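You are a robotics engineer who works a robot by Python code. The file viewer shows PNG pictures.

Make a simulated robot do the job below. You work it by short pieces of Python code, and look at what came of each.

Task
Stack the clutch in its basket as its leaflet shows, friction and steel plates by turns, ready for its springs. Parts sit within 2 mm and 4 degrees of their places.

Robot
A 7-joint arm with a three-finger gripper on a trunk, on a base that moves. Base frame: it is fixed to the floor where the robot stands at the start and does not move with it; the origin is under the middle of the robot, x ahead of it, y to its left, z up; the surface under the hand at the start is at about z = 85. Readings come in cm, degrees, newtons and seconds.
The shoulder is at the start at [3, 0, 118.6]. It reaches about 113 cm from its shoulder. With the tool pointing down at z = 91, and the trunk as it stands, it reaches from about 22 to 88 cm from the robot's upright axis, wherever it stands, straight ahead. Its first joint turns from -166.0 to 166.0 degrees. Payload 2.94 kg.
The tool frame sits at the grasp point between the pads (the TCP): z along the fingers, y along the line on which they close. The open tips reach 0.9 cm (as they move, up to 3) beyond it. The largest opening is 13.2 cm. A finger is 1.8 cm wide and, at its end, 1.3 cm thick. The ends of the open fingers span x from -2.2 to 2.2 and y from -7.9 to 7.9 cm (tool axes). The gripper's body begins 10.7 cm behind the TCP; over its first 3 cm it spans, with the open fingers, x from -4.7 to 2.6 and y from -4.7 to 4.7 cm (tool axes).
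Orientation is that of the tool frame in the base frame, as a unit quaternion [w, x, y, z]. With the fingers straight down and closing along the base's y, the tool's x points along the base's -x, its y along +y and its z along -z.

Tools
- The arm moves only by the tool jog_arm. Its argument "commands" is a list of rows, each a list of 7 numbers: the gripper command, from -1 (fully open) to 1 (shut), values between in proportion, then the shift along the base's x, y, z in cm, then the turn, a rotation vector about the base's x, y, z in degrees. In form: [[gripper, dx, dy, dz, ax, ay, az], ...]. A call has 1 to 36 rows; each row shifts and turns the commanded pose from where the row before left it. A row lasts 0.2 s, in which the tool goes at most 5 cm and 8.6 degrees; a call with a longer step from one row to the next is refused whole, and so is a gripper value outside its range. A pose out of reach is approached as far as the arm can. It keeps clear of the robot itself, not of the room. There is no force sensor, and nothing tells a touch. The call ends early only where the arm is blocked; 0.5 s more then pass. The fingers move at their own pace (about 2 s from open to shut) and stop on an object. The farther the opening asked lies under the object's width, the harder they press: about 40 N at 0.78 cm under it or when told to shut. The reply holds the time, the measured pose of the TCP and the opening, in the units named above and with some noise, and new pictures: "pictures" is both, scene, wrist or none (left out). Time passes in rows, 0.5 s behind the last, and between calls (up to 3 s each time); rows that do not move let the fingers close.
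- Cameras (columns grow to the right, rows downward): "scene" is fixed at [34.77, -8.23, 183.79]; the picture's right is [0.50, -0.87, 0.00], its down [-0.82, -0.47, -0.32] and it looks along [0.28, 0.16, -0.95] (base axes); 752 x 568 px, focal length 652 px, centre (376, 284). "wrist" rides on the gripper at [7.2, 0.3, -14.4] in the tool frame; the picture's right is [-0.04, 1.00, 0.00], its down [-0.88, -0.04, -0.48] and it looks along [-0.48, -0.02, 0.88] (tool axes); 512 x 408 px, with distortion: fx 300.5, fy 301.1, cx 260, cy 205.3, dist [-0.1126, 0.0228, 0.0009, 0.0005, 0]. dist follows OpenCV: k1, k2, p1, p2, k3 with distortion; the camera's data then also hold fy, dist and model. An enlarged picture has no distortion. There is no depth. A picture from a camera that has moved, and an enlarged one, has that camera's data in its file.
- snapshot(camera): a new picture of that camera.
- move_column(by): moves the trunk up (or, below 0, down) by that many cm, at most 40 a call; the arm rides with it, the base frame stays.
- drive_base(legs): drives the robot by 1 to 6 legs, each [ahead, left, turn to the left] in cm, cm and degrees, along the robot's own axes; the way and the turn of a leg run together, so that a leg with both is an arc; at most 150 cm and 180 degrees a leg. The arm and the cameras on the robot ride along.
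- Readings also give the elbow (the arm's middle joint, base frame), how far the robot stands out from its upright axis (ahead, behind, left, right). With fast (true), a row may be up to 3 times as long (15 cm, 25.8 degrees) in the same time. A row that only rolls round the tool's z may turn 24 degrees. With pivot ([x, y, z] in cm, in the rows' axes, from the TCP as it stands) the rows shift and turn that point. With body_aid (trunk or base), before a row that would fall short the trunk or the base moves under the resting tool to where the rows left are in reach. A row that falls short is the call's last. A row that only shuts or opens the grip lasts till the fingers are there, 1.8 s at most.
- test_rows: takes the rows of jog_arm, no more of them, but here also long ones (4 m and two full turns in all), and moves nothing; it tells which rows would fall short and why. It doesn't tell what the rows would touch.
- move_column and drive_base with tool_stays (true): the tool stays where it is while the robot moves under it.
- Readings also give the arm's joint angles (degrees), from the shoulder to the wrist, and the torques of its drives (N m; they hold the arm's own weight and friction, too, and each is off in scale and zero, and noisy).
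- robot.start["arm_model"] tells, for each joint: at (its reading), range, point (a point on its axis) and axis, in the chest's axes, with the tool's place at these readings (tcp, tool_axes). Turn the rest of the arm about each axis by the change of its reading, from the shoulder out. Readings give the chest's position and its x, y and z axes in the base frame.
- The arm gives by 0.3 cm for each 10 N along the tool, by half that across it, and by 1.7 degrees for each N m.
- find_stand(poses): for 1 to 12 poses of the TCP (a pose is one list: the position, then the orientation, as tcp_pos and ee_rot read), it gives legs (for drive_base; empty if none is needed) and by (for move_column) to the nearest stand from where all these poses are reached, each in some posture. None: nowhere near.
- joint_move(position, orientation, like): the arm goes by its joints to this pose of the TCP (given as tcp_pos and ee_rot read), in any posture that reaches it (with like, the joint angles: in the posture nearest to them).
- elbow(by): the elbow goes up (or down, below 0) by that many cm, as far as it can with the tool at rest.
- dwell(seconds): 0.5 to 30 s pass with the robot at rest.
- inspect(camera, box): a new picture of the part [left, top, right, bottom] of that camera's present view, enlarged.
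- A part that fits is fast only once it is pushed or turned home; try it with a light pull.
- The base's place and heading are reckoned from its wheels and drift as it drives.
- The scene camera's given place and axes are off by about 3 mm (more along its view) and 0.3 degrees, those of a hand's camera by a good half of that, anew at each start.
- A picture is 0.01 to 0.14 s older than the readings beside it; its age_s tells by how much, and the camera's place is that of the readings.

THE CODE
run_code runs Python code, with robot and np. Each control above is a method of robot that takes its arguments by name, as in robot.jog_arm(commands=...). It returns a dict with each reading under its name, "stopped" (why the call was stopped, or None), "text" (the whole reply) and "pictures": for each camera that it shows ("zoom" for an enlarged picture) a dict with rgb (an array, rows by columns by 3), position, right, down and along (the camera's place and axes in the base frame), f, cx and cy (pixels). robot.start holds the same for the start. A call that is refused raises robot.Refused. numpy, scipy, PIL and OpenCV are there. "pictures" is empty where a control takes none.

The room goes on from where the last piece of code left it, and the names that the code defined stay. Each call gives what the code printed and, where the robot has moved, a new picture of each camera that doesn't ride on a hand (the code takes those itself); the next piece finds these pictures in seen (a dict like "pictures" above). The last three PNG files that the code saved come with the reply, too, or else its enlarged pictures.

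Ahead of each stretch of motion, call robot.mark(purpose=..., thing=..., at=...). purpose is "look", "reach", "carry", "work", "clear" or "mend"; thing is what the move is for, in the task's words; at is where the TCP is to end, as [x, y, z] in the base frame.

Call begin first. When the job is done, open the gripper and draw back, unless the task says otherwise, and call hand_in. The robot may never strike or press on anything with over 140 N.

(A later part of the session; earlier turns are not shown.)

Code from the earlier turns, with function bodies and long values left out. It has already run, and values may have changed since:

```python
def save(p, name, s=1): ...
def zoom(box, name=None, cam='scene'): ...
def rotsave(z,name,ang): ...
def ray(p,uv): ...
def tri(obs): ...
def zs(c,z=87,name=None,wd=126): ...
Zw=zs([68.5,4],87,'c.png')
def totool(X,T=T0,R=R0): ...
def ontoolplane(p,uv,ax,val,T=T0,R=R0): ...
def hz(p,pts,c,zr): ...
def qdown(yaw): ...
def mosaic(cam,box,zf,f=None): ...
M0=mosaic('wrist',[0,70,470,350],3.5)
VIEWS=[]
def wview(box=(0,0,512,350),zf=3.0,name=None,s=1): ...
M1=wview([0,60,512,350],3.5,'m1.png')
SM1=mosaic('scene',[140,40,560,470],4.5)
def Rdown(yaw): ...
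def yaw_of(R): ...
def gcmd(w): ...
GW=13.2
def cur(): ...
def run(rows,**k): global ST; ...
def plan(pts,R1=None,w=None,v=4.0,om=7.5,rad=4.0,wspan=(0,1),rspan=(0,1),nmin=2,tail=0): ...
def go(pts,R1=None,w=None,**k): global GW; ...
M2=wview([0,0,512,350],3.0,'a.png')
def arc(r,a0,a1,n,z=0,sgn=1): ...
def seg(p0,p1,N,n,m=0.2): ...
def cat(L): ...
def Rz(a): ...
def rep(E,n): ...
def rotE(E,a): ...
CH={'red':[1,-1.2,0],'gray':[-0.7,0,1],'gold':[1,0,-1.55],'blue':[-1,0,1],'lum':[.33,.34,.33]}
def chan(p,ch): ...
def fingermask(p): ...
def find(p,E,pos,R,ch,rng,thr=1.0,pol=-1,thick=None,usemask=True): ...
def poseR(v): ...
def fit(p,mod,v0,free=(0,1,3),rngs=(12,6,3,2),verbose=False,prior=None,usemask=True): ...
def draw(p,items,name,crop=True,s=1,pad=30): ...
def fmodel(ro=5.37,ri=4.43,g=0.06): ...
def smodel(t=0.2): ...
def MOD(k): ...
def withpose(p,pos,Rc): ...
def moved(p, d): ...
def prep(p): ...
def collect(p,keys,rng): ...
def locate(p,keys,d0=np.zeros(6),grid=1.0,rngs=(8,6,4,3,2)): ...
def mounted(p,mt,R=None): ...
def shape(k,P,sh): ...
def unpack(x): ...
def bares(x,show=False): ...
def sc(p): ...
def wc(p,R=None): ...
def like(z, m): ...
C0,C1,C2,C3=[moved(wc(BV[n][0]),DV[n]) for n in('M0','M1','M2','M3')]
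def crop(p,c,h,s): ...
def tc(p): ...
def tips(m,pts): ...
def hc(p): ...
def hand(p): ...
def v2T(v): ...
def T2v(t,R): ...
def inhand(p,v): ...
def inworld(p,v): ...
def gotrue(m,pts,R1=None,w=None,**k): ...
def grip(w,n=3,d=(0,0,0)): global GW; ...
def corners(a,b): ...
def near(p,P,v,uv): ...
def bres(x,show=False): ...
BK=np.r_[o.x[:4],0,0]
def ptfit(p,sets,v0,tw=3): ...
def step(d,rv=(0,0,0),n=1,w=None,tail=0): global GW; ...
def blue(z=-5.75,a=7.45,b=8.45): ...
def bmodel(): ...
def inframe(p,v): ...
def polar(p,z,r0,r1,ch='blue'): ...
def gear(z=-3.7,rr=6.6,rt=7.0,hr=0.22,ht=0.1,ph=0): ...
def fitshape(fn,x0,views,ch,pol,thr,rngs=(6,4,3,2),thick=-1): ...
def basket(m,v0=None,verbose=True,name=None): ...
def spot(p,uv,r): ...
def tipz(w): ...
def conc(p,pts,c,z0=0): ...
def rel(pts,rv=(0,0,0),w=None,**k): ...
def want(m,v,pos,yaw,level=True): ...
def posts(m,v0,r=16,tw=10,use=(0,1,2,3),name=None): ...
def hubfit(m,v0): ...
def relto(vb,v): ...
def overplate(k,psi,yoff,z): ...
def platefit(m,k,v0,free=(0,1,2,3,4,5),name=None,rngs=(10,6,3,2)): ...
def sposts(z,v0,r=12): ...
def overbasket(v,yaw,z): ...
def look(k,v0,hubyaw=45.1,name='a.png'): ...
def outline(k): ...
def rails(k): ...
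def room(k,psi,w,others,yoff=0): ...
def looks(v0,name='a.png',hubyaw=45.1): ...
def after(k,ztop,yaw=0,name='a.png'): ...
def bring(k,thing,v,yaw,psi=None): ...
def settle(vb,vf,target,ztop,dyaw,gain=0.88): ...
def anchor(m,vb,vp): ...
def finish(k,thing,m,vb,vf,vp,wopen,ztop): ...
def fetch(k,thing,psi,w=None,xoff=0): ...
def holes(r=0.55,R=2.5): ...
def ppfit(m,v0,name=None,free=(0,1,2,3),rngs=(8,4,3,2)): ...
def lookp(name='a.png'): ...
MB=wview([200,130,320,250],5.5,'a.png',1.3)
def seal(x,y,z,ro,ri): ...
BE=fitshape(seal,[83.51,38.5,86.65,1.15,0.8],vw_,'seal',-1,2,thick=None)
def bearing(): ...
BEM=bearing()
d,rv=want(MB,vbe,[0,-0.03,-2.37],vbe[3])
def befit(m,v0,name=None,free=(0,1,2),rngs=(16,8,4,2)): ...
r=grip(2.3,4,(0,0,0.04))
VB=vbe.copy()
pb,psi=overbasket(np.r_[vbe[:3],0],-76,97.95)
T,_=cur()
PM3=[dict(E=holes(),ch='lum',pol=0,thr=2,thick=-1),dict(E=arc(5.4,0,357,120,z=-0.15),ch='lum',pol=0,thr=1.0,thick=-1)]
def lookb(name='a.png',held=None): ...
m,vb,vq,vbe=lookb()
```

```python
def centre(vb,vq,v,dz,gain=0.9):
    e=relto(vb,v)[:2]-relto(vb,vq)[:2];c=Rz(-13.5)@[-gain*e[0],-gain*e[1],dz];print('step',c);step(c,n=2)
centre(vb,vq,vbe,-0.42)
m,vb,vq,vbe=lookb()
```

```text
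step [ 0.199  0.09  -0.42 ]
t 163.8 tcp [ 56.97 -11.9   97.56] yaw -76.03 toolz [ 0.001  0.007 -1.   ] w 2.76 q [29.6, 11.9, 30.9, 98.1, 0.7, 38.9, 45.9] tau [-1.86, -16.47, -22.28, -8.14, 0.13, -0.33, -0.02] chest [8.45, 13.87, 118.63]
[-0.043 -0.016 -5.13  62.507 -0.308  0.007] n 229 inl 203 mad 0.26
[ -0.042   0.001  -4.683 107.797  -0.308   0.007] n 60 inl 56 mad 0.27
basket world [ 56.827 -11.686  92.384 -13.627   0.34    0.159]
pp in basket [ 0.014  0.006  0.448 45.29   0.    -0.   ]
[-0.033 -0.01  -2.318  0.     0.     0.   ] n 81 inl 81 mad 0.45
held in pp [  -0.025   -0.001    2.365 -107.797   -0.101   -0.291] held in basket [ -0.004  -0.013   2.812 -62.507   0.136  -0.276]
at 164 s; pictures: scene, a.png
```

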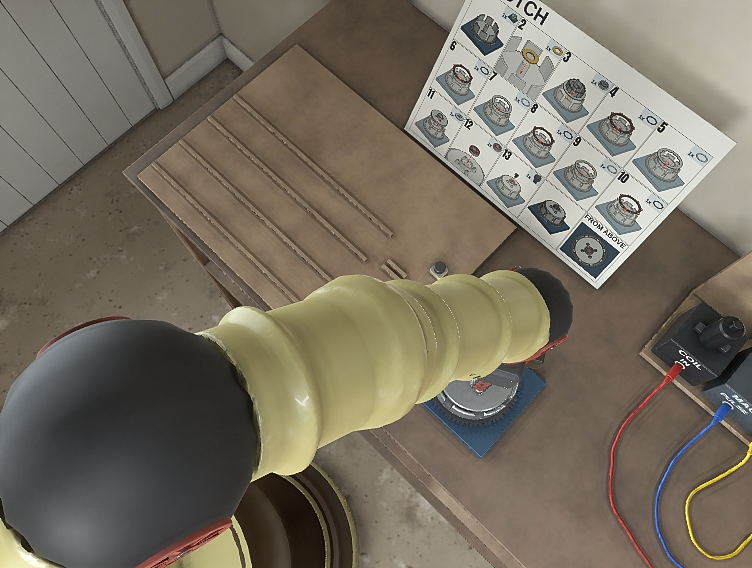

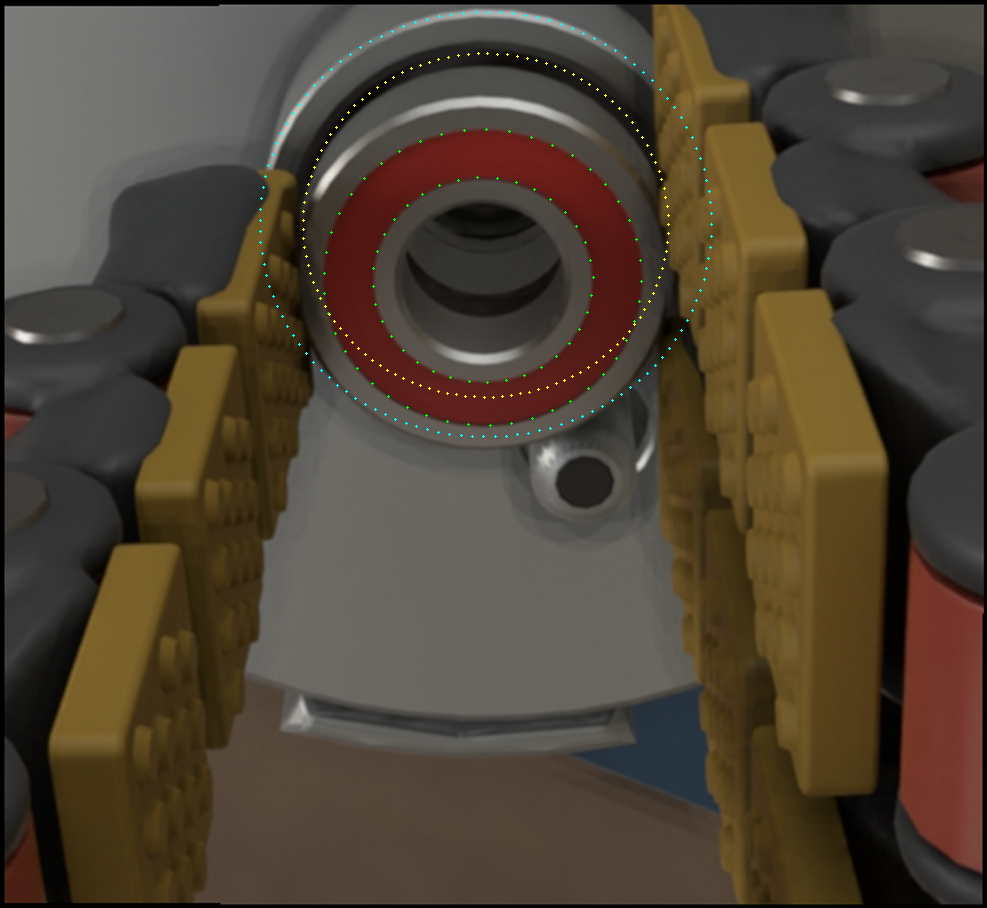

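```python
step([0.01,0.01,-0.45],n=2)
m,vb,vq,vbe=lookb()
```

```text
t 164.5 tcp [ 57.05 -11.83  97.2 ] yaw -76.03 toolz [ 0.001  0.007 -1.   ] w 2.76 q [29.6, 12.2, 31.1, 98.0, 0.7, 38.5, 45.9] tau [-1.43, -16.26, -22.01, -7.84, 0.16, -0.31, -0.05] chest [8.46, 13.86, 118.63]
[-0.023 -0.006 -4.728 62.513 -0.309  0.005] n 225 inl 199 mad 0.27
[ -0.017   0.011  -4.298 107.803  -0.309   0.005] n 63 inl 55 mad 0.29
basket world [ 56.889 -11.833  92.395 -13.65    0.258   0.182]
pp in basket [ 0.016  0.002  0.431 45.29  -0.     0.   ]
[-0.033 -0.01  -2.317  0.     0.     0.   ] n 81 inl 81 mad 0.45
held in pp [  -0.025    0.025    1.98  -107.803   -0.099   -0.293] held in basket [ -0.02    0.001   2.411 -62.513   0.138  -0.277]
at 165 s; pictures: scene, a.png
```

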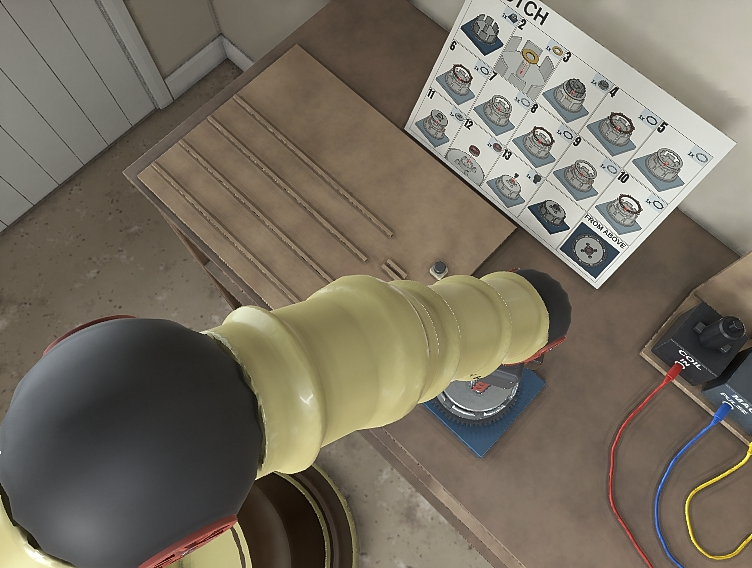

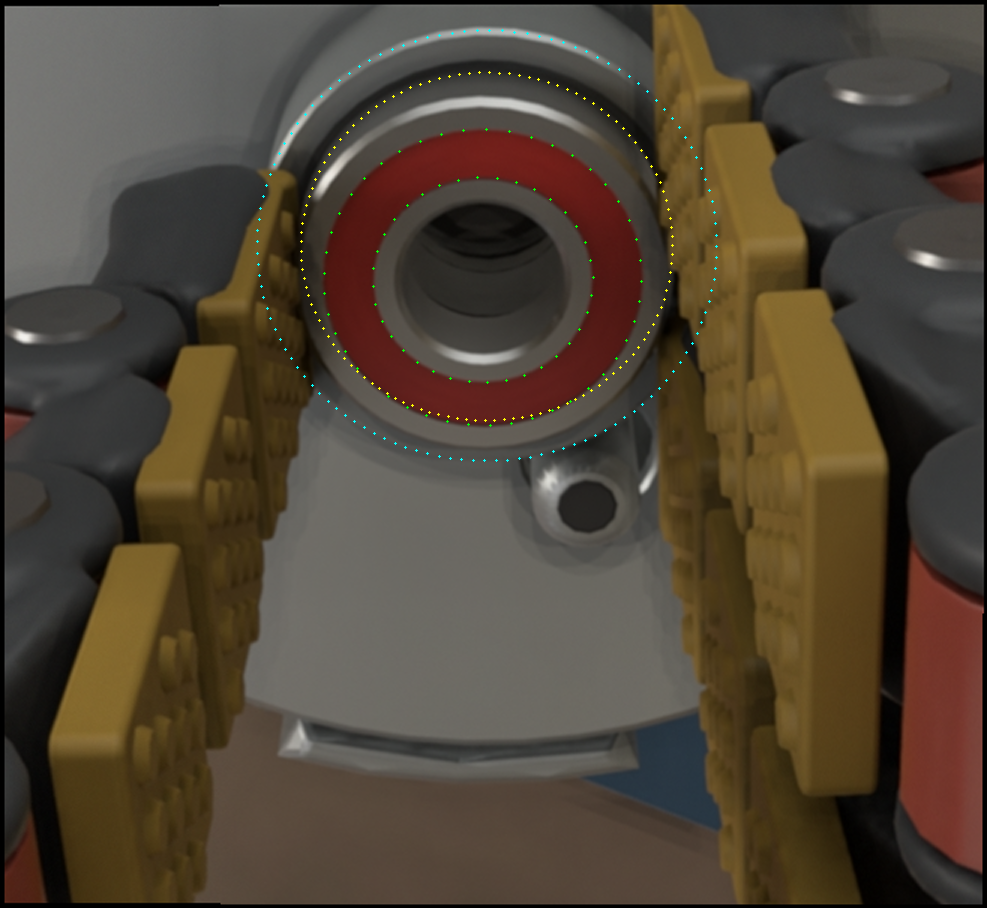

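```python
step([0.015,-0.005,-0.35],n=2)
m,vb,vq,vbe=lookb()
```

```text
t 165.0 tcp [ 57.07 -11.84  97.18] yaw -76.03 toolz [-0.001  0.006 -1.   ] w 2.76 q [29.5, 12.4, 31.1, 97.8, 0.5, 38.6, 46.1] tau [-2.21, -13.59, -19.92, -7.7, 0.1, -0.86, 0.0] chest [8.38, 13.9, 118.65]
[-0.044 -0.01  -4.716 62.525 -0.22   0.061] n 227 inl 203 mad 0.27
[ -0.034   0.     -4.297 107.815  -0.22    0.061] n 63 inl 57 mad 0.33
basket world [ 56.869 -11.762  92.388 -13.612   0.337   0.092]
pp in basket [ 0.012 -0.004  0.419 45.29   0.    -0.   ]
[-0.034 -0.01  -2.316  0.     0.     0.   ] n 81 inl 81 mad 0.39
held in pp [  -0.017    0.007    1.981 -107.815   -0.125   -0.191] held in basket [ -0.005  -0.011   2.4   -62.525   0.048  -0.223]
at 165 s; pictures: scene, a.png
```

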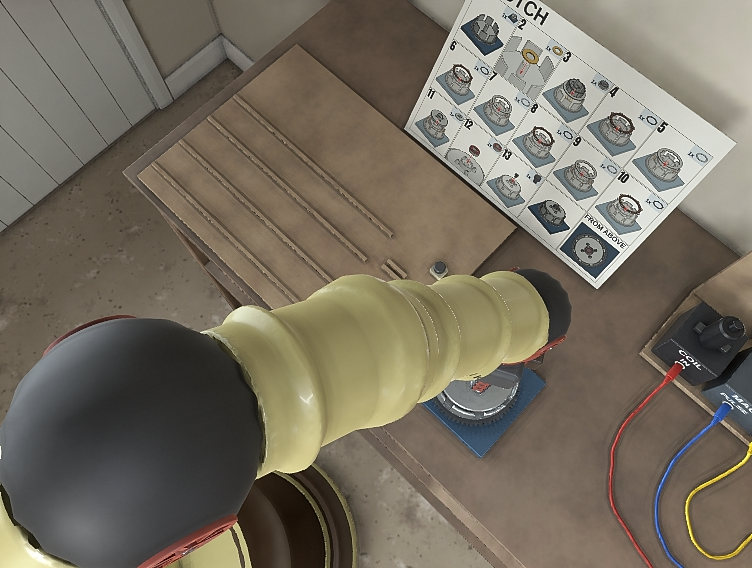

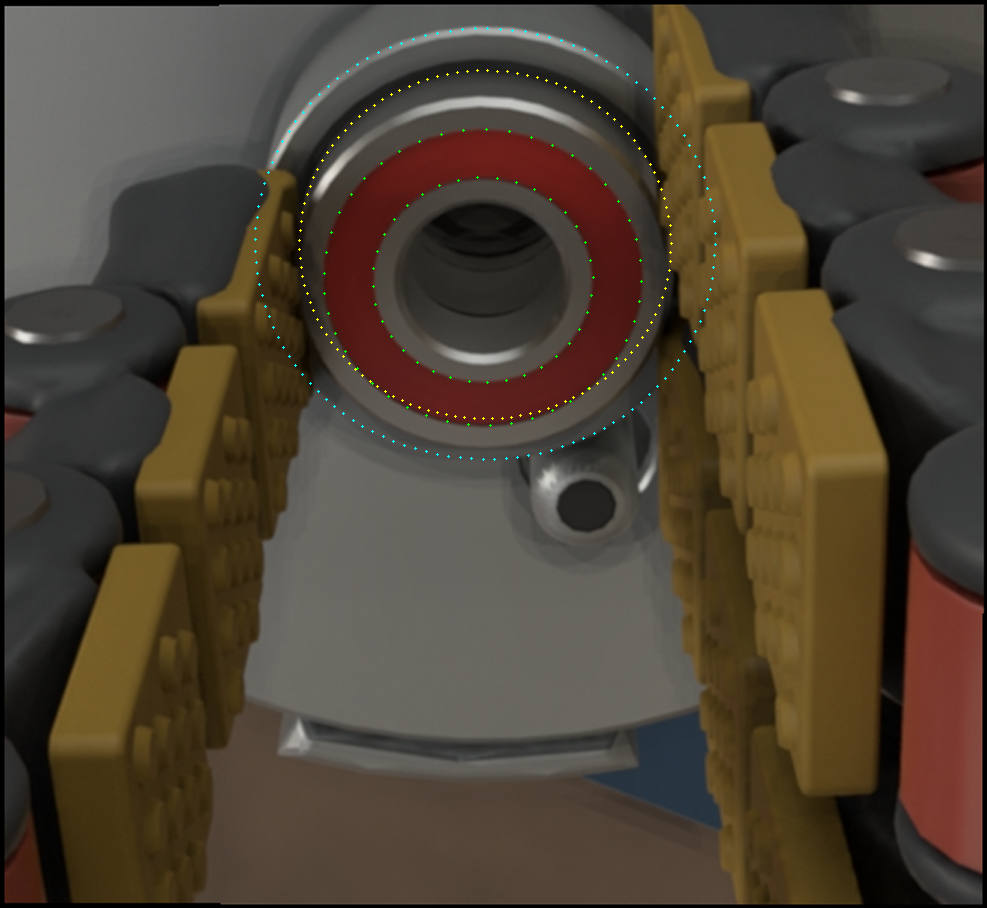

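```python
robot.mark(purpose='clear',thing='bearing',at=list(map(float,cur()[0])))
grip(3.3,3,(0,0,0.3))
VB=vbe-[0,0,0.2,0,0,0]
m,vb,vq,vbe=lookb()
z=VIEWS[-1];print(relto(vq,befit(z,vbe,free=(0,1,2,4,5),rngs=(2,2))))
```

```text
t 166.0 tcp [ 56.93 -11.85  97.09] yaw -76.03 toolz [-0.001  0.006 -1.   ] w 3.34 q [29.5, 13.4, 29.3, 98.9, 0.5, 38.3, 46.1] tau [-1.75, -16.06, -21.48, -7.93, 0.1, -0.29, -0.05] chest [8.45, 13.87, 118.63]
[-0.075 -0.071 -4.664 62.514 -0.183  0.019] n 226 inl 199 mad 0.29
[ -0.058   0.01   -4.237 107.804  -0.183   0.019] n 68 inl 62 mad 0.29
basket world [ 56.941 -11.817  92.397 -13.545   0.297   0.197]
pp in basket [ 0.079  0.022  0.427 45.29  -0.     0.   ]
[-0.086  0.047 -2.506  0.     0.     0.   ] n 81 inl 81 mad 0.32
held in pp [   0.038    0.018    1.731 -107.804   -0.074   -0.168] held in basket [  0.093   0.062   2.158 -62.514   0.068  -0.171]
[-0.086  0.047 -2.507  0.    -0.289 -0.02 ] n 81 inl 81 mad 0.27
[   0.038    0.017    1.73  -107.804   -0.005    0.113]
at 166 s; pictures: scene, a.png
```

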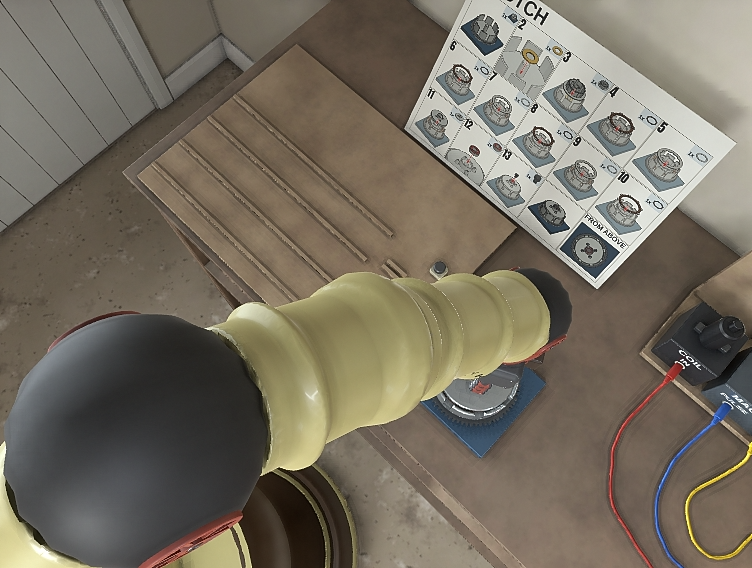

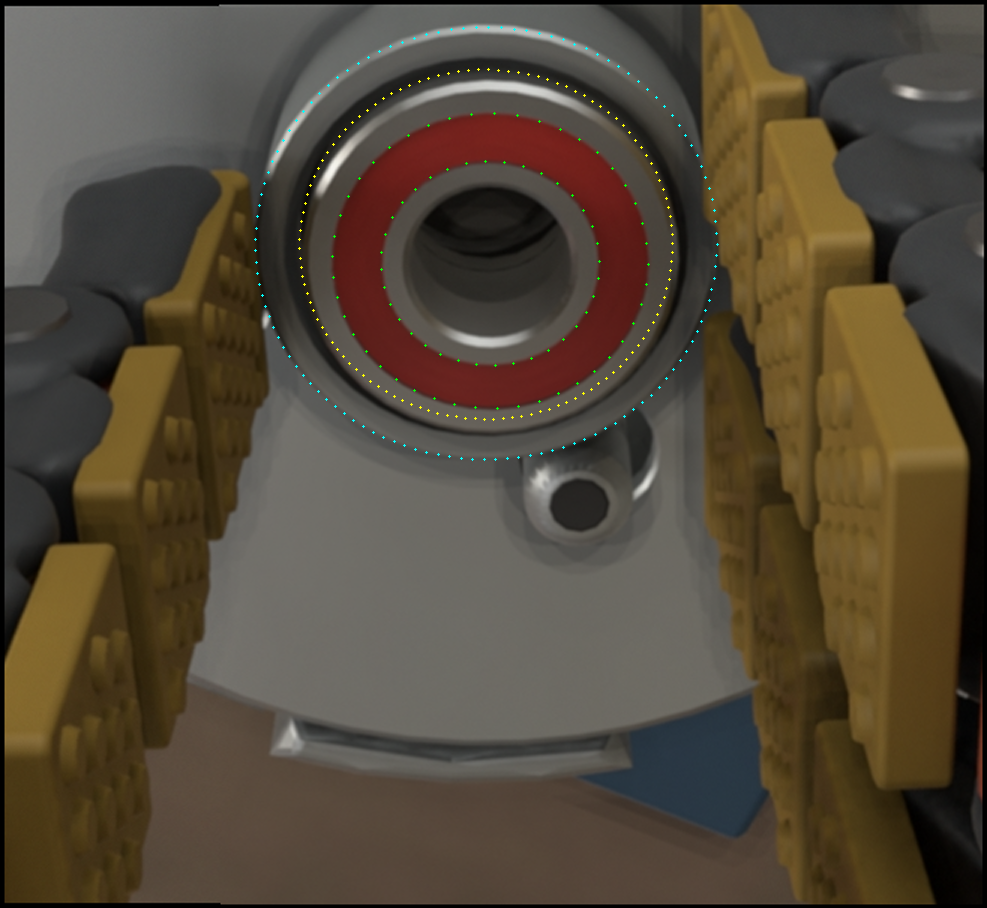

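```python
X,e=tri([(sc(Zw),[518.5,268]),(C2,[683,777]),(C1,[290,455]),(C0,[592,551])]);print(X,e);PU=X
p1=np.r_[PU[:2],PU[2]+5.3]
robot.mark(purpose='reach',thing='pusher',at=[p1[0],p1[1],PU[2]+2.2])
T,_=cur();u=(p1-T)*[1,1,0];u/=np.linalg.norm(u)
go([[T[0],T[1],99.8],[p1[0]-1.5*u[0],p1[1]-1.5*u[1],99.0],p1],Rdown(-76),rad=3)
MU=wview([200,130,320,250],5.5,'a.png',1.3)
Z=zs([57,-11.7],92,'b.png',126);HY=sposts(Z,np.r_[BK[:2],BK[2]+1.54,31.5,0,0])
z=zoom([500,150,570,205]);rotsave(z,'c.png',32)
```

```text
[69.916  0.781 87.879] [array([-1.6,  4.1]), array([-0.2,  0.6]), array([1. , 1.3]), array([0.2, 0.5])]
t 168.3 tcp [70.03  0.92 93.21] yaw -76.03 toolz [-0.001  0.006 -1.   ] w 3.34 q [12.6, 25.1, 27.6, 86.9, 0.4, 40.1, 63.1] tau [-0.93, -19.46, -23.35, -8.55, 0.22, -0.45, -0.06] chest [8.67, 14.0, 118.58]
scene posts [ 56.897 -11.722  31.618] 0.08
at 168 s; pictures: scene, a.png, b.png, c.png
```

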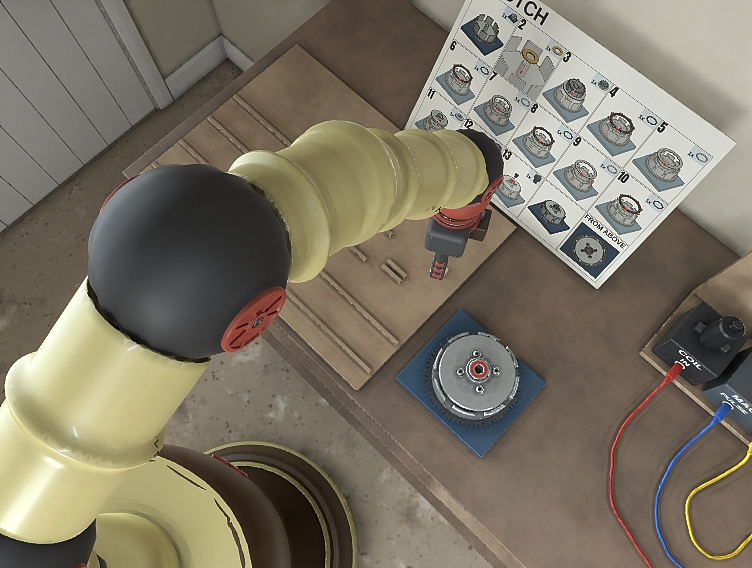

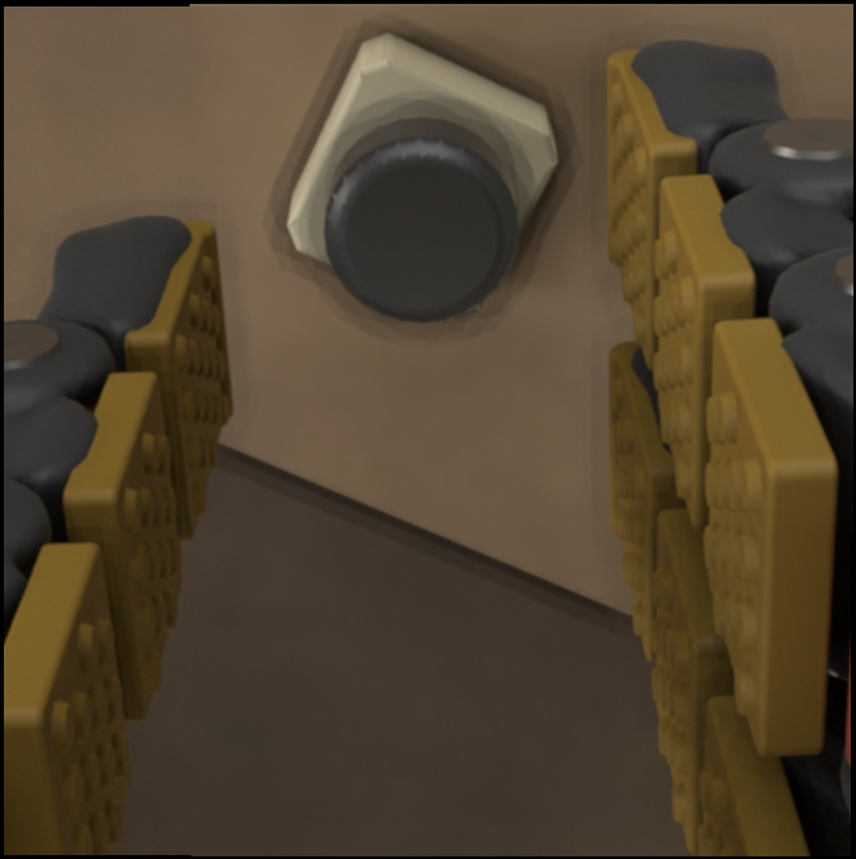

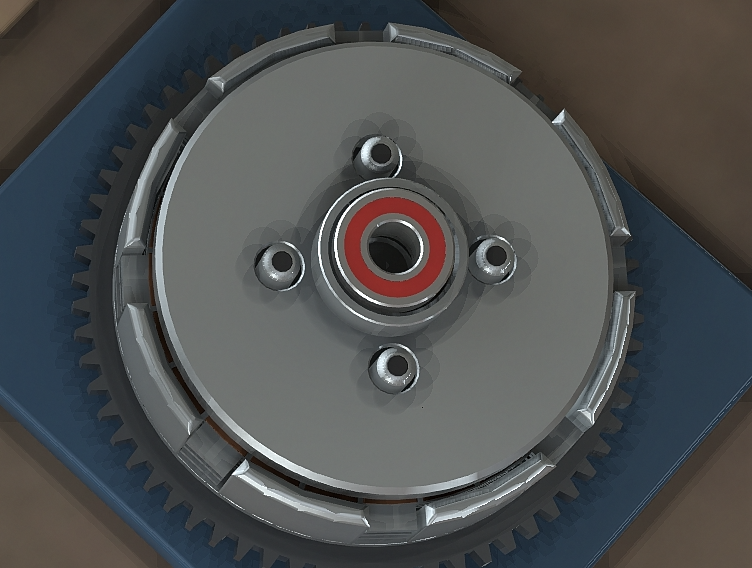

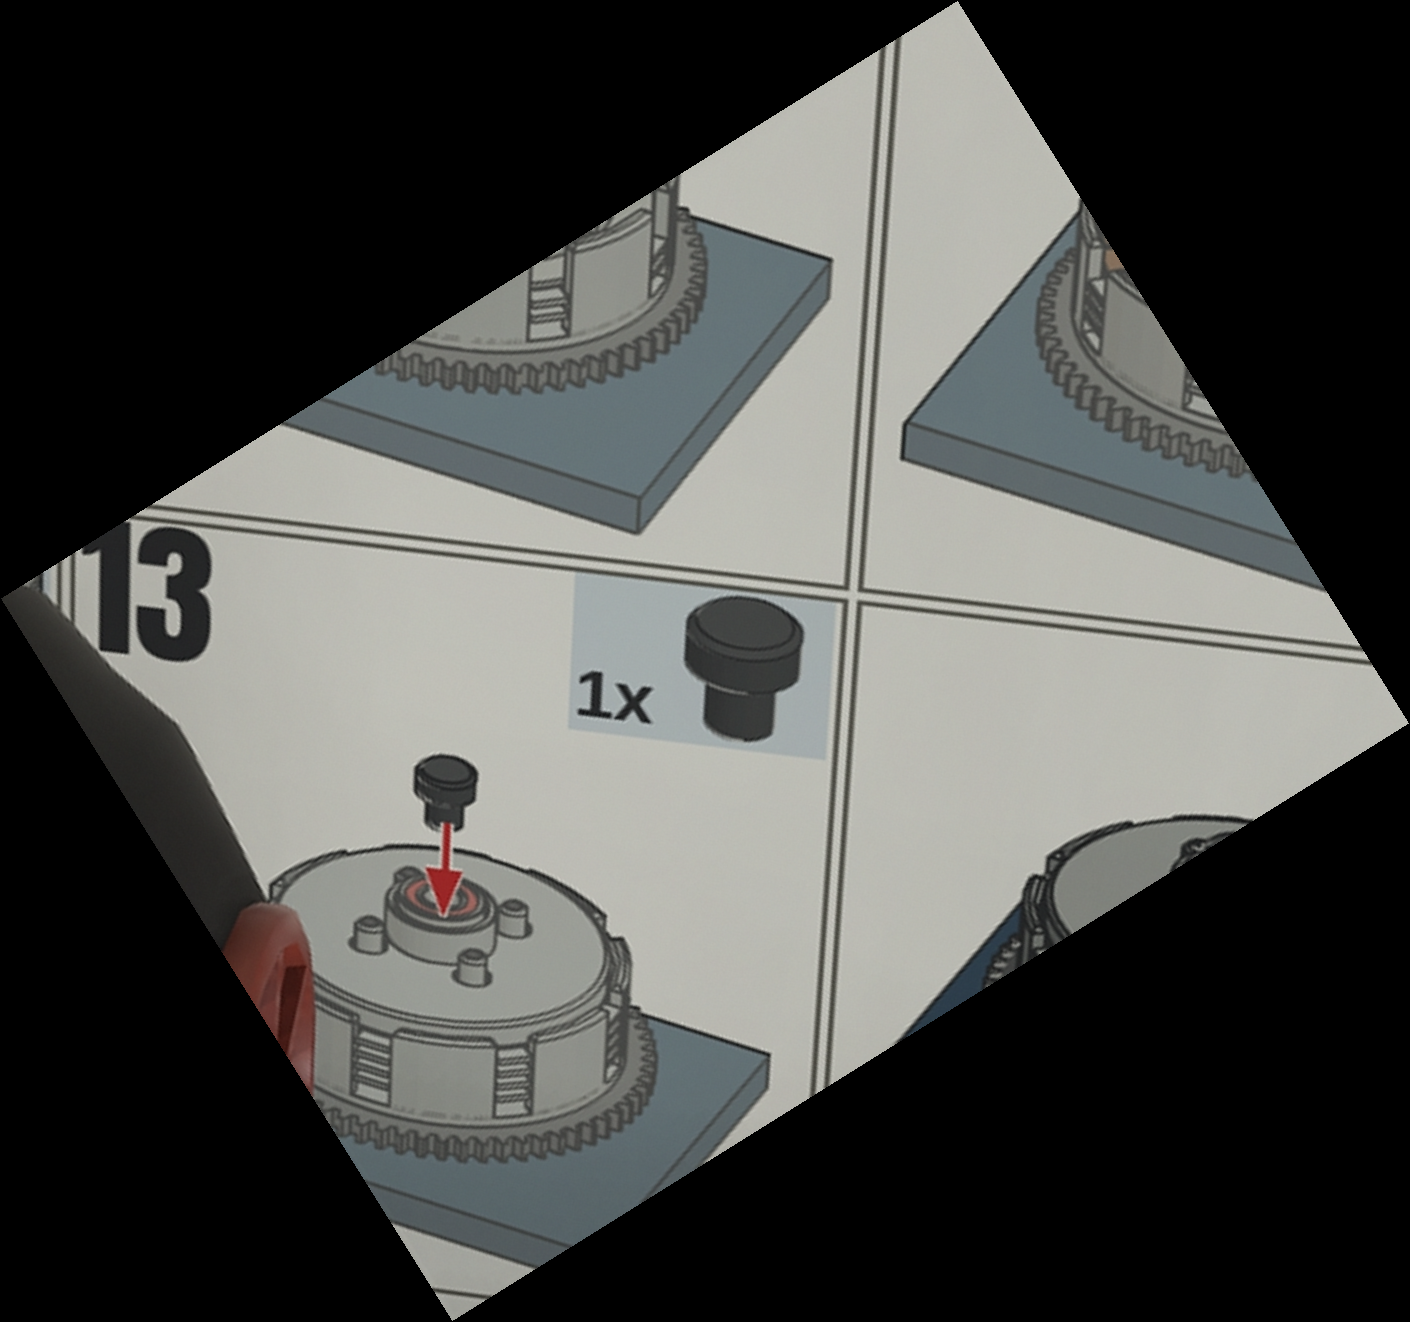

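```python
def head(x,y,z,r):
    P,T_,N=arc(r,0,355,72);return P+[x,y,z],T_,N
CH['warm']=[1,0,-0.5]
for p in (SM1,M1,M2,M0,MU): prep(p)
PH=fitshape(head,[69.92,0.78,87.8,0.95],[sc(SM1),like(M1,C1),like(M2,C2),like(M0,C0)],'warm',1,2,rngs=(4,3,2))
UM=[dict(E=arc(PH[3],0,355,72),ch='warm',pol=1,thr=1.5,thick=-1)]
v0=inhand(MU,np.r_[PH[:3],0,0,0])
vu,E=fit(hc(MU),UM,v0,free=(0,1),rngs=(20,10,4,2),verbose=True,usemask=False);print(v0,inworld(MU,vu))
vu2,E=fit(hc(MU),UM,vu,free=(0,1,2),rngs=(3,2),verbose=True,usemask=False)
draw(hc(MU),[(E[0],vu2,(0,255,0))],'a.png',s=2,pad=150)
```

```text
[69.937  0.77  88.074  0.934] [37, 37, 37, 36] mad 0.10
[ 0.23  -0.013 -5.096 76.05  -0.085 -0.232] n 37 inl 37 mad 0.25
[ 0.145  0.111 -5.096 76.05  -0.085 -0.232] [69.836  0.657 88.074  0.    -0.     0.   ]
[ 0.201 -0.011 -5.027 76.05  -0.085 -0.232] n 38 inl 38 mad 0.23
at 168 s; pictures: a.png
```

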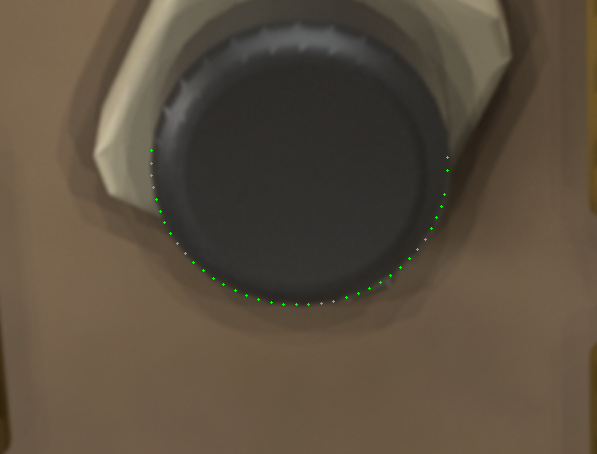

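```python
vu=(vu+vu2)/2
d,rv=want(MU,vu,[0,-0.04,-2.2],vu[3]);print(d,rv)
rel([d],rv,v=1.5)
def ufit(m,v0,name=None,free=(0,1,2),rngs=(14,8,4,2),md=None):
    H=hc(m);v,E=fit(H,md or UM,v0,free=free,rngs=rngs,verbose=True,usemask=False)
    if name: draw(H,[(E[0],v,(0,255,0))],name,s=1.3,crop=False)
    return v
MU2=wview([200,140,320,250],5.5);vu=ufit(MU2,np.r_[0,0,-2.2,0,0,0],'a.png');print(inworld(MU2,vu))
```

```text
[ 0.081 -0.181 -2.862] [-0.246  0.027  0.   ]
t 169.6 tcp [70.03  0.64 90.25] yaw -76.03 toolz [ 0.005 -0.004 -1.   ] w 3.34 q [12.6, 27.4, 28.7, 86.0, -0.2, 37.3, 63.6] tau [-1.63, -19.54, -23.35, -8.57, 0.05, -0.4, -0.02] chest [8.7, 13.99, 118.57]
[-0.098 -0.143 -2.065  0.     0.     0.   ] n 38 inl 38 mad 0.25
[ 69.93    0.648  88.282 -76.021  -0.255  -0.261]
at 170 s; pictures: scene, a.png
```

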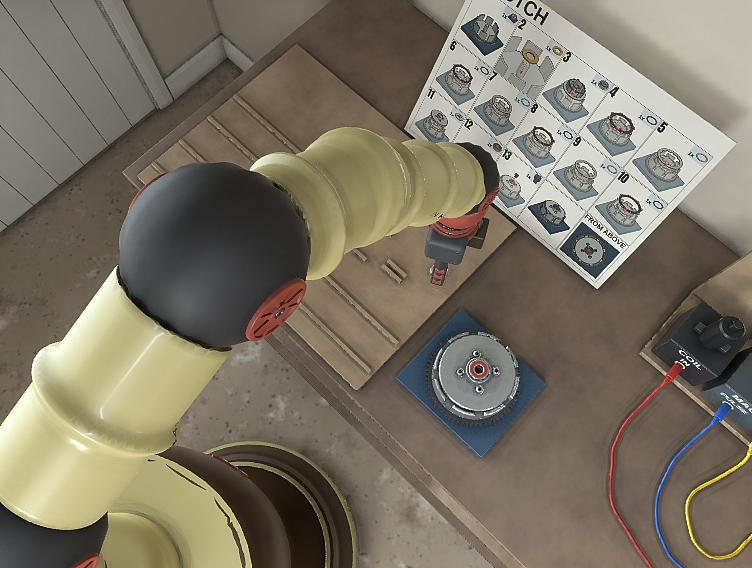

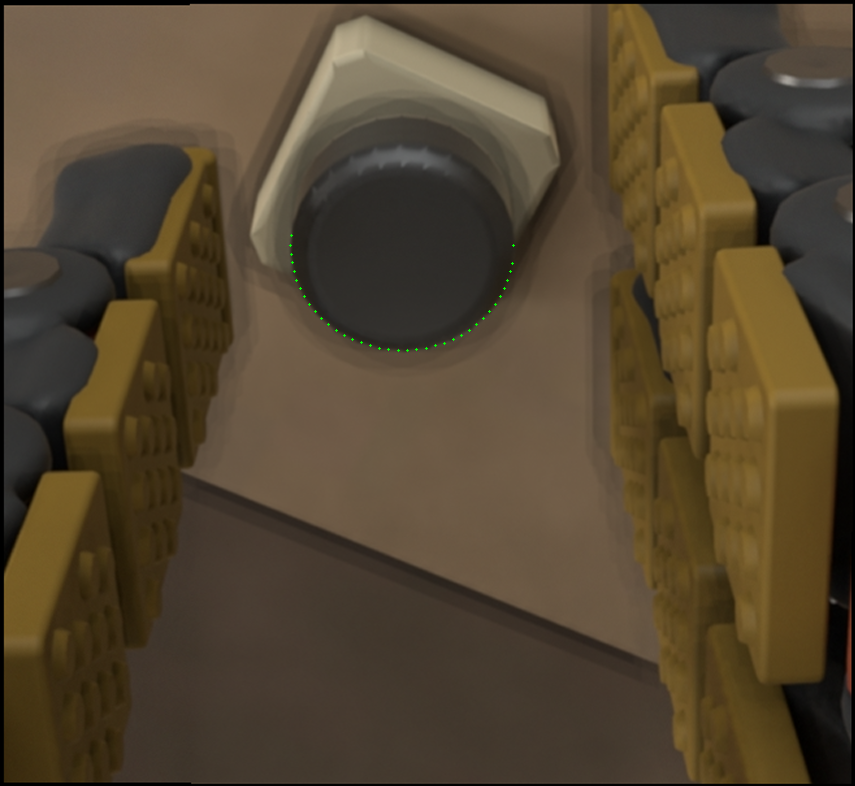

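```python
c=Rz(-76)@[-0.04,-0.1,0]
r=grip(1.42,5,tuple(c))
if 1.6<r['gripper_width']<2.0:
    robot.mark(purpose='carry',thing='pusher',at=[56.95,-11.75,97.5])
    rel([[0,0,2.4]],v=1.0)
MU3=wview([200,140,320,250],5.5,'a.png',1.4)
```

```text
t 170.9 tcp [69.87  0.77 90.17] yaw -76.03 toolz [ 0.002 -0.004 -1.   ] w 1.79 q [12.6, 27.2, 28.8, 86.2, -0.3, 37.2, 63.6] tau [-1.44, -19.93, -23.43, -7.99, 0.09, -0.22, -0.02] chest [8.71, 13.99, 118.57]
t 172.3 tcp [69.86  0.65 92.62] yaw -76.03 toolz [ 0.002 -0.004 -1.   ] w 1.79 q [12.7, 25.3, 27.9, 86.8, -0.2, 39.4, 63.5] tau [-1.58, -19.38, -23.79, -8.55, 0.11, -0.26, -0.02] chest [8.69, 13.99, 118.57]
at 172 s; pictures: scene, a.png
```

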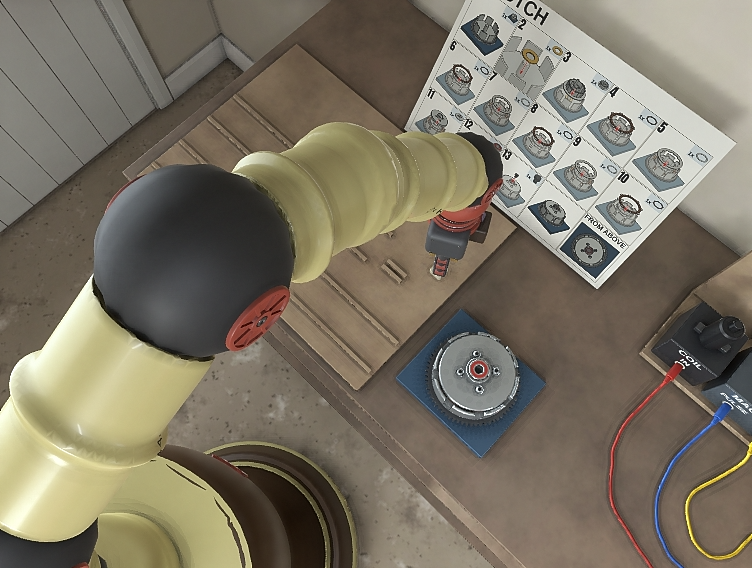

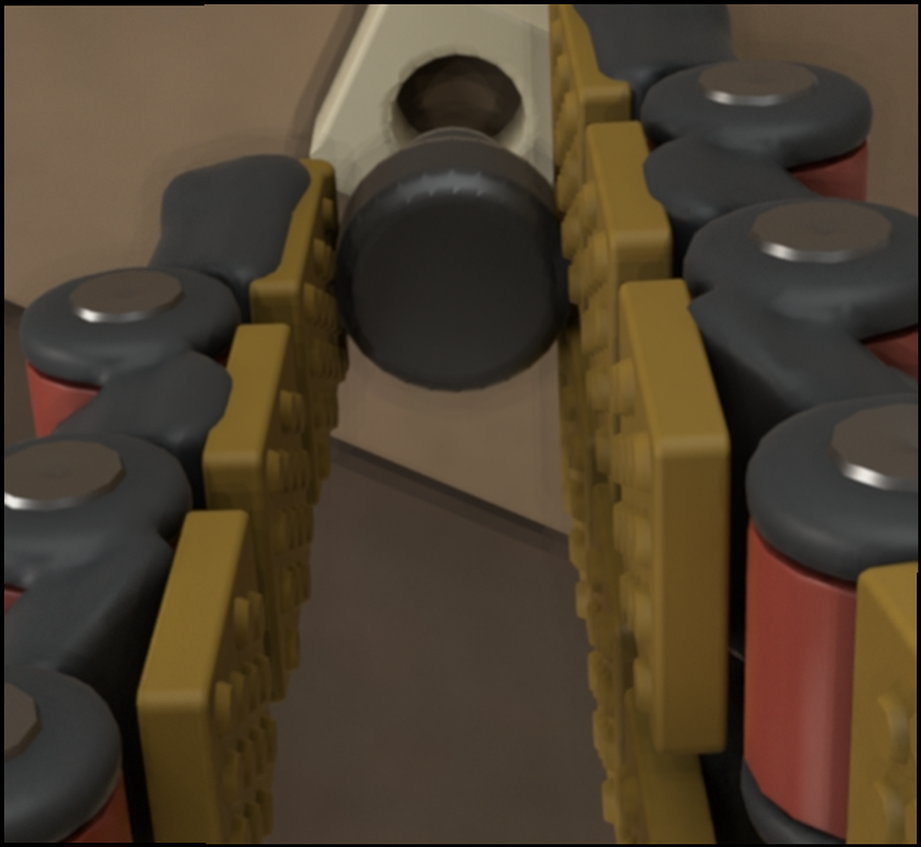

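```python
UM=[dict(E=arc(0.942,0,355,72),ch='warm',pol=1,thr=1.5,thick=-1)]
UM2=[dict(E=arc(0.942,-50,50,40),ch='warm',pol=1,thr=1.5)]
for z0 in(-2.1,-2.2): vu=ufit(MU3,np.r_[0,0,z0,0,0,0],free=(0,1),md=UM2,rngs=(10,4,2))
vu=ufit(MU3,np.r_[0,0,-2.15,0,0,0],free=(0,1),md=UM2,rngs=(10,4,2))
H=hc(MU3)
def zat(uv,x): 
    d=ray(H,np.array(uv)/1.4);o=H['position'];return o+d*(x-o[0])/d[0]
print('head underside',zat([450,138],vu[0]-0.95),'stem foot',zat([450,127],vu[0]-0.55),zat([450,127],vu[0]-0.5))
VU=vu.copy()
pb,psi=overbasket(np.r_[vu[:3],0],-76,99.4);pb[:2]+=[0.1,0.06];T,_=cur()
go([[T[0],T[1],100.8],[pb[0],pb[1],100.8],pb],Rdown(-76),v=3.2,rad=4)
def looku(name='a.png'):
    m=wview([90,20,430,320],3.4);vb=basket(m);H=hc(m);t,R=v2T(vb)
    vq,E=fit(H,PM3,T2v(t+R@[0.07,0.02,0.44],R@Rz(45.29)),free=(0,1,2),rngs=(4,2,2),verbose=True)
    z=wview([200,125,320,250],5.5);Hz=hc(z)
    v=ufit(z,VU,free=(0,1),md=[dict(E=arc(0.942,-50,50,40),ch='lum',pol=1,thr=1.5)],rngs=(4,2))
    vbe,E=fit(Hz,BEM,T2v(t+R@[0.093,0.062,2.16],R),free=(0,1),rngs=(6,3,2),verbose=True,usemask=False)
    print('pp in basket',relto(vb,vq)[:3]);print('bearing in basket',None if vbe is None else relto(vb,vbe)[:3]);print('pusher in basket',relto(vb,VU)[:3],None if v is None else relto(vb,v)[:3])
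    draw(Hz,[(arc(0.942,0,355,72)[0],VU,(0,255,0))]+([] if vbe is None else [(E[0],vbe,(0,255,255))]),name,s=1.4,crop=False)
    return m,vb,vq,vbe,v
m,vb,vq,vbe,vu=looku()
```

```text
[ 0.042  0.014 -2.1    0.     0.     0.   ] n 40 inl 40 mad 0.12
[ 0.09   0.011 -2.2    0.     0.     0.   ] n 40 inl 40 mad 0.16
[ 0.066  0.012 -2.15   0.     0.     0.   ] n 40 inl 40 mad 0.14
head underside [-0.884  0.026 -2.828] stem foot [-0.484  0.001 -4.258] [-0.434 -0.002 -4.403]
t 174.9 tcp [ 57.05 -11.64  99.46] yaw -76.03 toolz [ 0.001  0.002 -1.   ] w 1.79 q [29.2, 11.1, 29.0, 98.9, 0.2, 40.6, 46.7] tau [-1.37, -15.76, -21.98, -8.46, 0.12, -0.4, -0.11] chest [8.52, 13.8, 118.48]
[ 0.081 -0.245 -7.009 62.474 -0.231  0.356] n 239 inl 216 mad 0.25
[  0.096  -0.161  -6.568 107.764  -0.231   0.356] n 59 inl 53 mad 0.37
[ 0.063  0.008 -2.15   0.     0.     0.   ] n 40 inl 35 mad 0.23
[ 0.088 -0.125 -4.849 62.474 -0.231  0.356] n 41 inl 39 mad 0.41
pp in basket [0.079 0.027 0.441]
bearing in basket [0.096 0.058 2.16 ]
pusher in basket [0.19  0.15  4.859] [0.185 0.151 4.859]
at 175 s; pictures: scene, a.png
```

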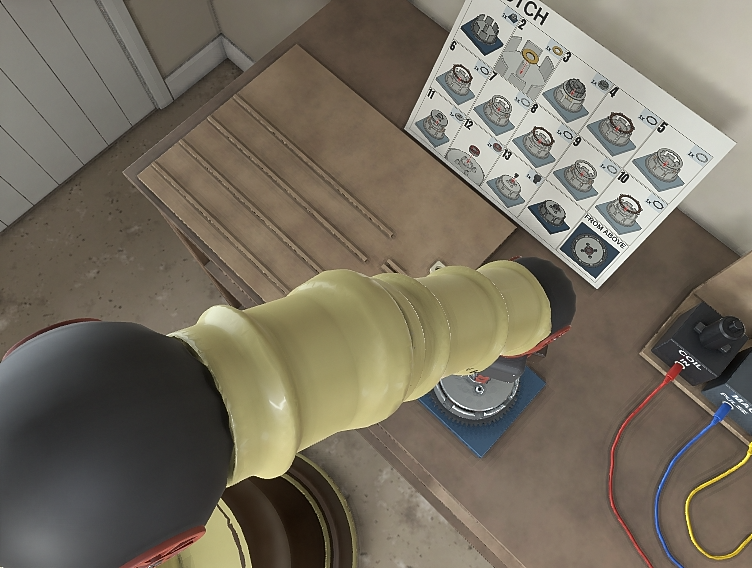

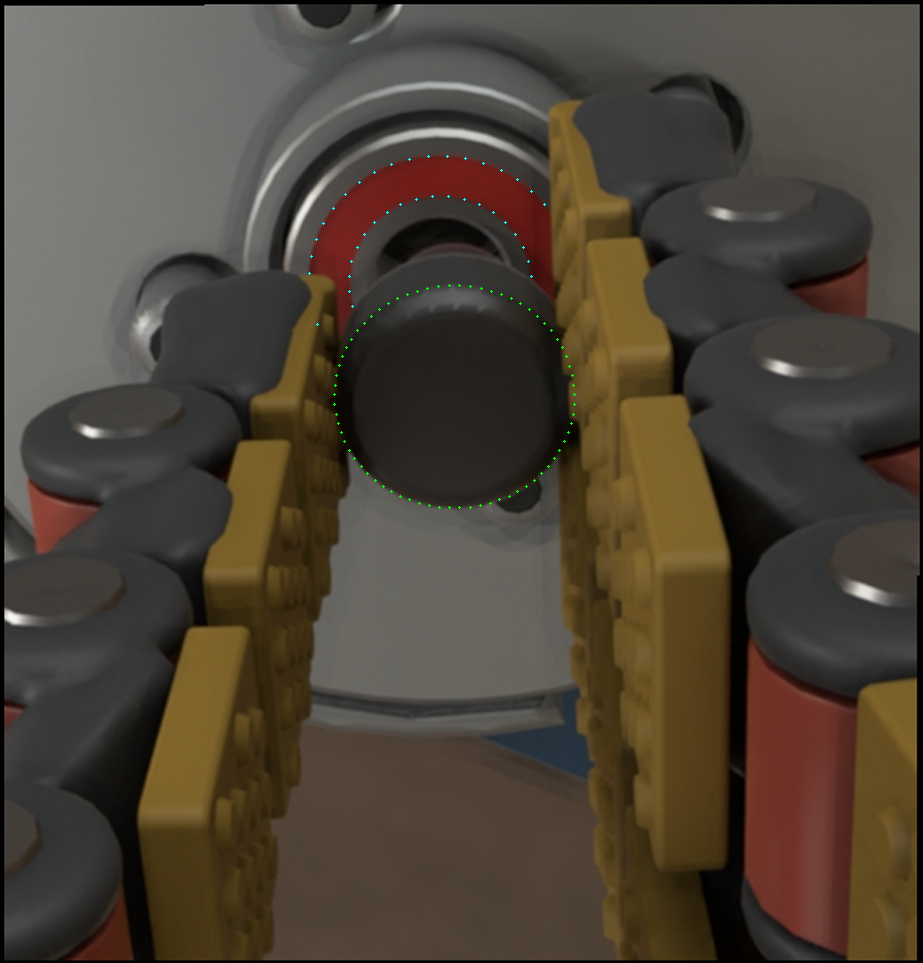

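```python
e=relto(vb,VU)[:2]-np.array([0.085,0.05]);c=Rz(-13.5)@[-0.85*e[0],-0.85*e[1],-0.42];print(c);step(c,n=2)
m,vb,vq,vbe,vu=looku()
```

```text
[-0.107 -0.062 -0.42 ]
t 175.5 tcp [ 56.98 -11.76  99.03] yaw -76.03 toolz [ 0.001  0.002 -1.   ] w 1.79 q [29.3, 11.4, 29.2, 98.9, 0.2, 40.2, 46.5] tau [-1.01, -15.99, -21.8, -8.51, 0.17, -0.41, -0.04] chest [8.53, 13.8, 118.47]
[-0.009 -0.131 -6.602 62.479 -0.241  0.33 ] n 231 inl 212 mad 0.25
[  0.006  -0.047  -6.158 107.769  -0.241   0.33 ] n 59 inl 54 mad 0.38
[ 0.062  0.007 -2.15   0.     0.     0.   ] n 40 inl 38 mad 0.29
[-0.002 -0.015 -4.442 62.479 -0.241  0.33 ] n 41 inl 39 mad 0.39
pp in basket [0.079 0.027 0.445]
bearing in basket [0.093 0.055 2.16 ]
pusher in basket [0.133 0.014 4.453] [0.126 0.015 4.453]
at 176 s; pictures: scene, a.png
```

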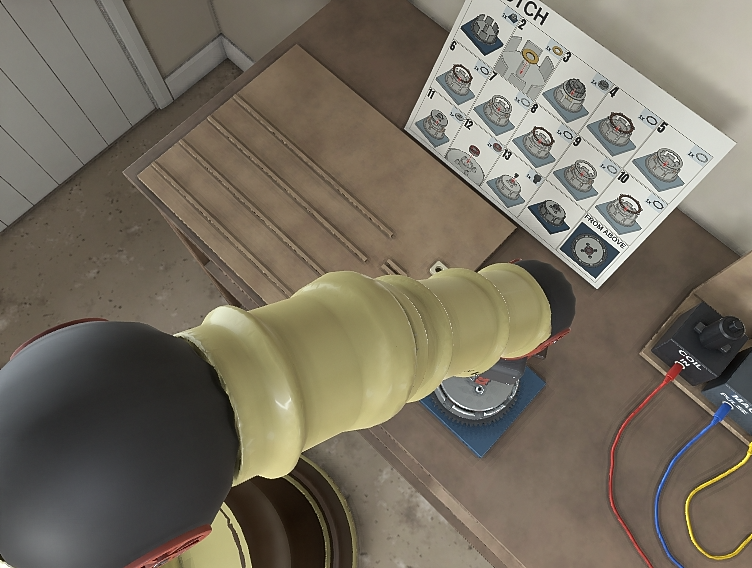

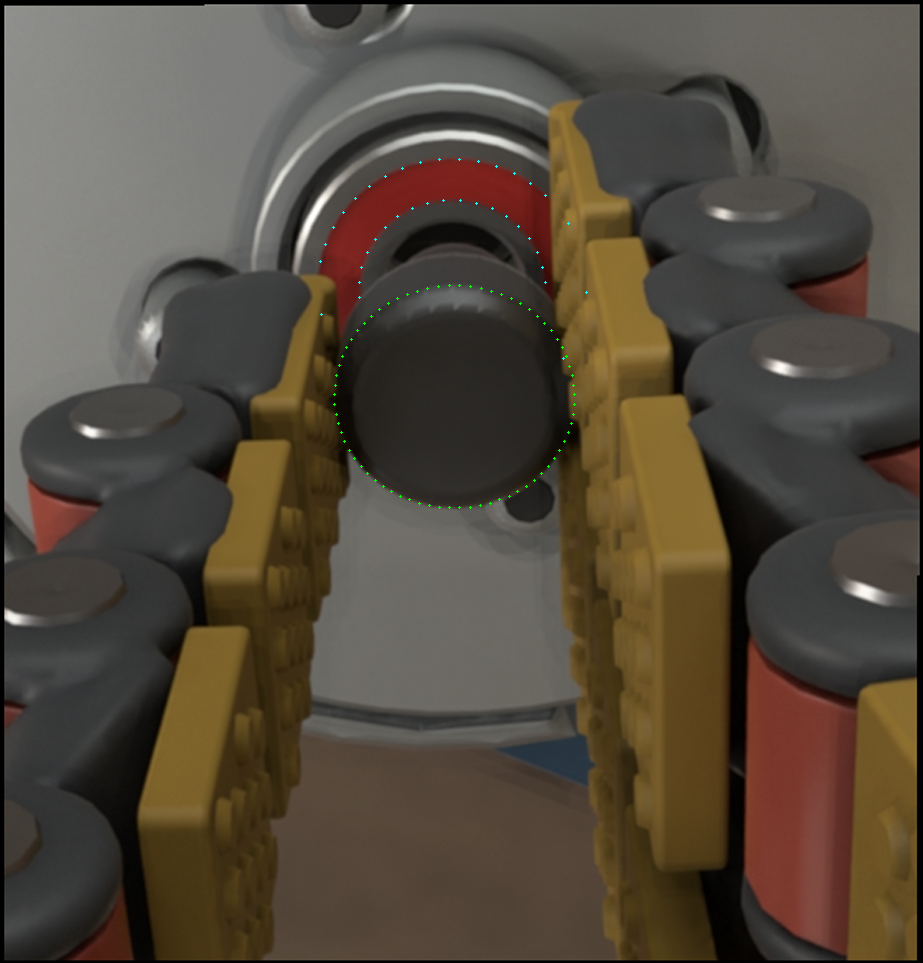

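```python
c=Rz(-13.5)@[-0.04,0.03,0];g=gcmd(GW)
run([[g,c[0],c[1],-0.3,0,0,0],[g,0,0,-0.5,0,0,0]])
m,vb,vq,vbe,vu=looku()
```

```text
t 176.3 tcp [ 57.09 -11.63  98.21] yaw -76.03 toolz [ 0.001  0.002 -1.   ] w 1.79 q [29.3, 11.8, 29.6, 99.0, 0.2, 39.3, 46.6] tau [-2.15, -15.75, -21.84, -8.52, 0.17, -0.32, -0.06] chest [8.54, 13.79, 118.47]
[ 0.073 -0.093 -5.836 62.508 -0.229  0.345] n 231 inl 212 mad 0.23
[  0.088  -0.008  -5.387 107.798  -0.229   0.345] n 59 inl 53 mad 0.37
[ 0.061  0.009 -2.15   0.     0.     0.   ] n 40 inl 40 mad 0.27
[ 0.061 -0.004 -3.676 62.508 -0.229  0.345] n 37 inl 32 mad 0.14
pp in basket [0.079 0.027 0.449]
bearing in basket [0.059 0.059 2.16 ]
pusher in basket [0.067 0.068 3.686] [0.062 0.07  3.686]
at 176 s; pictures: scene, a.png
```

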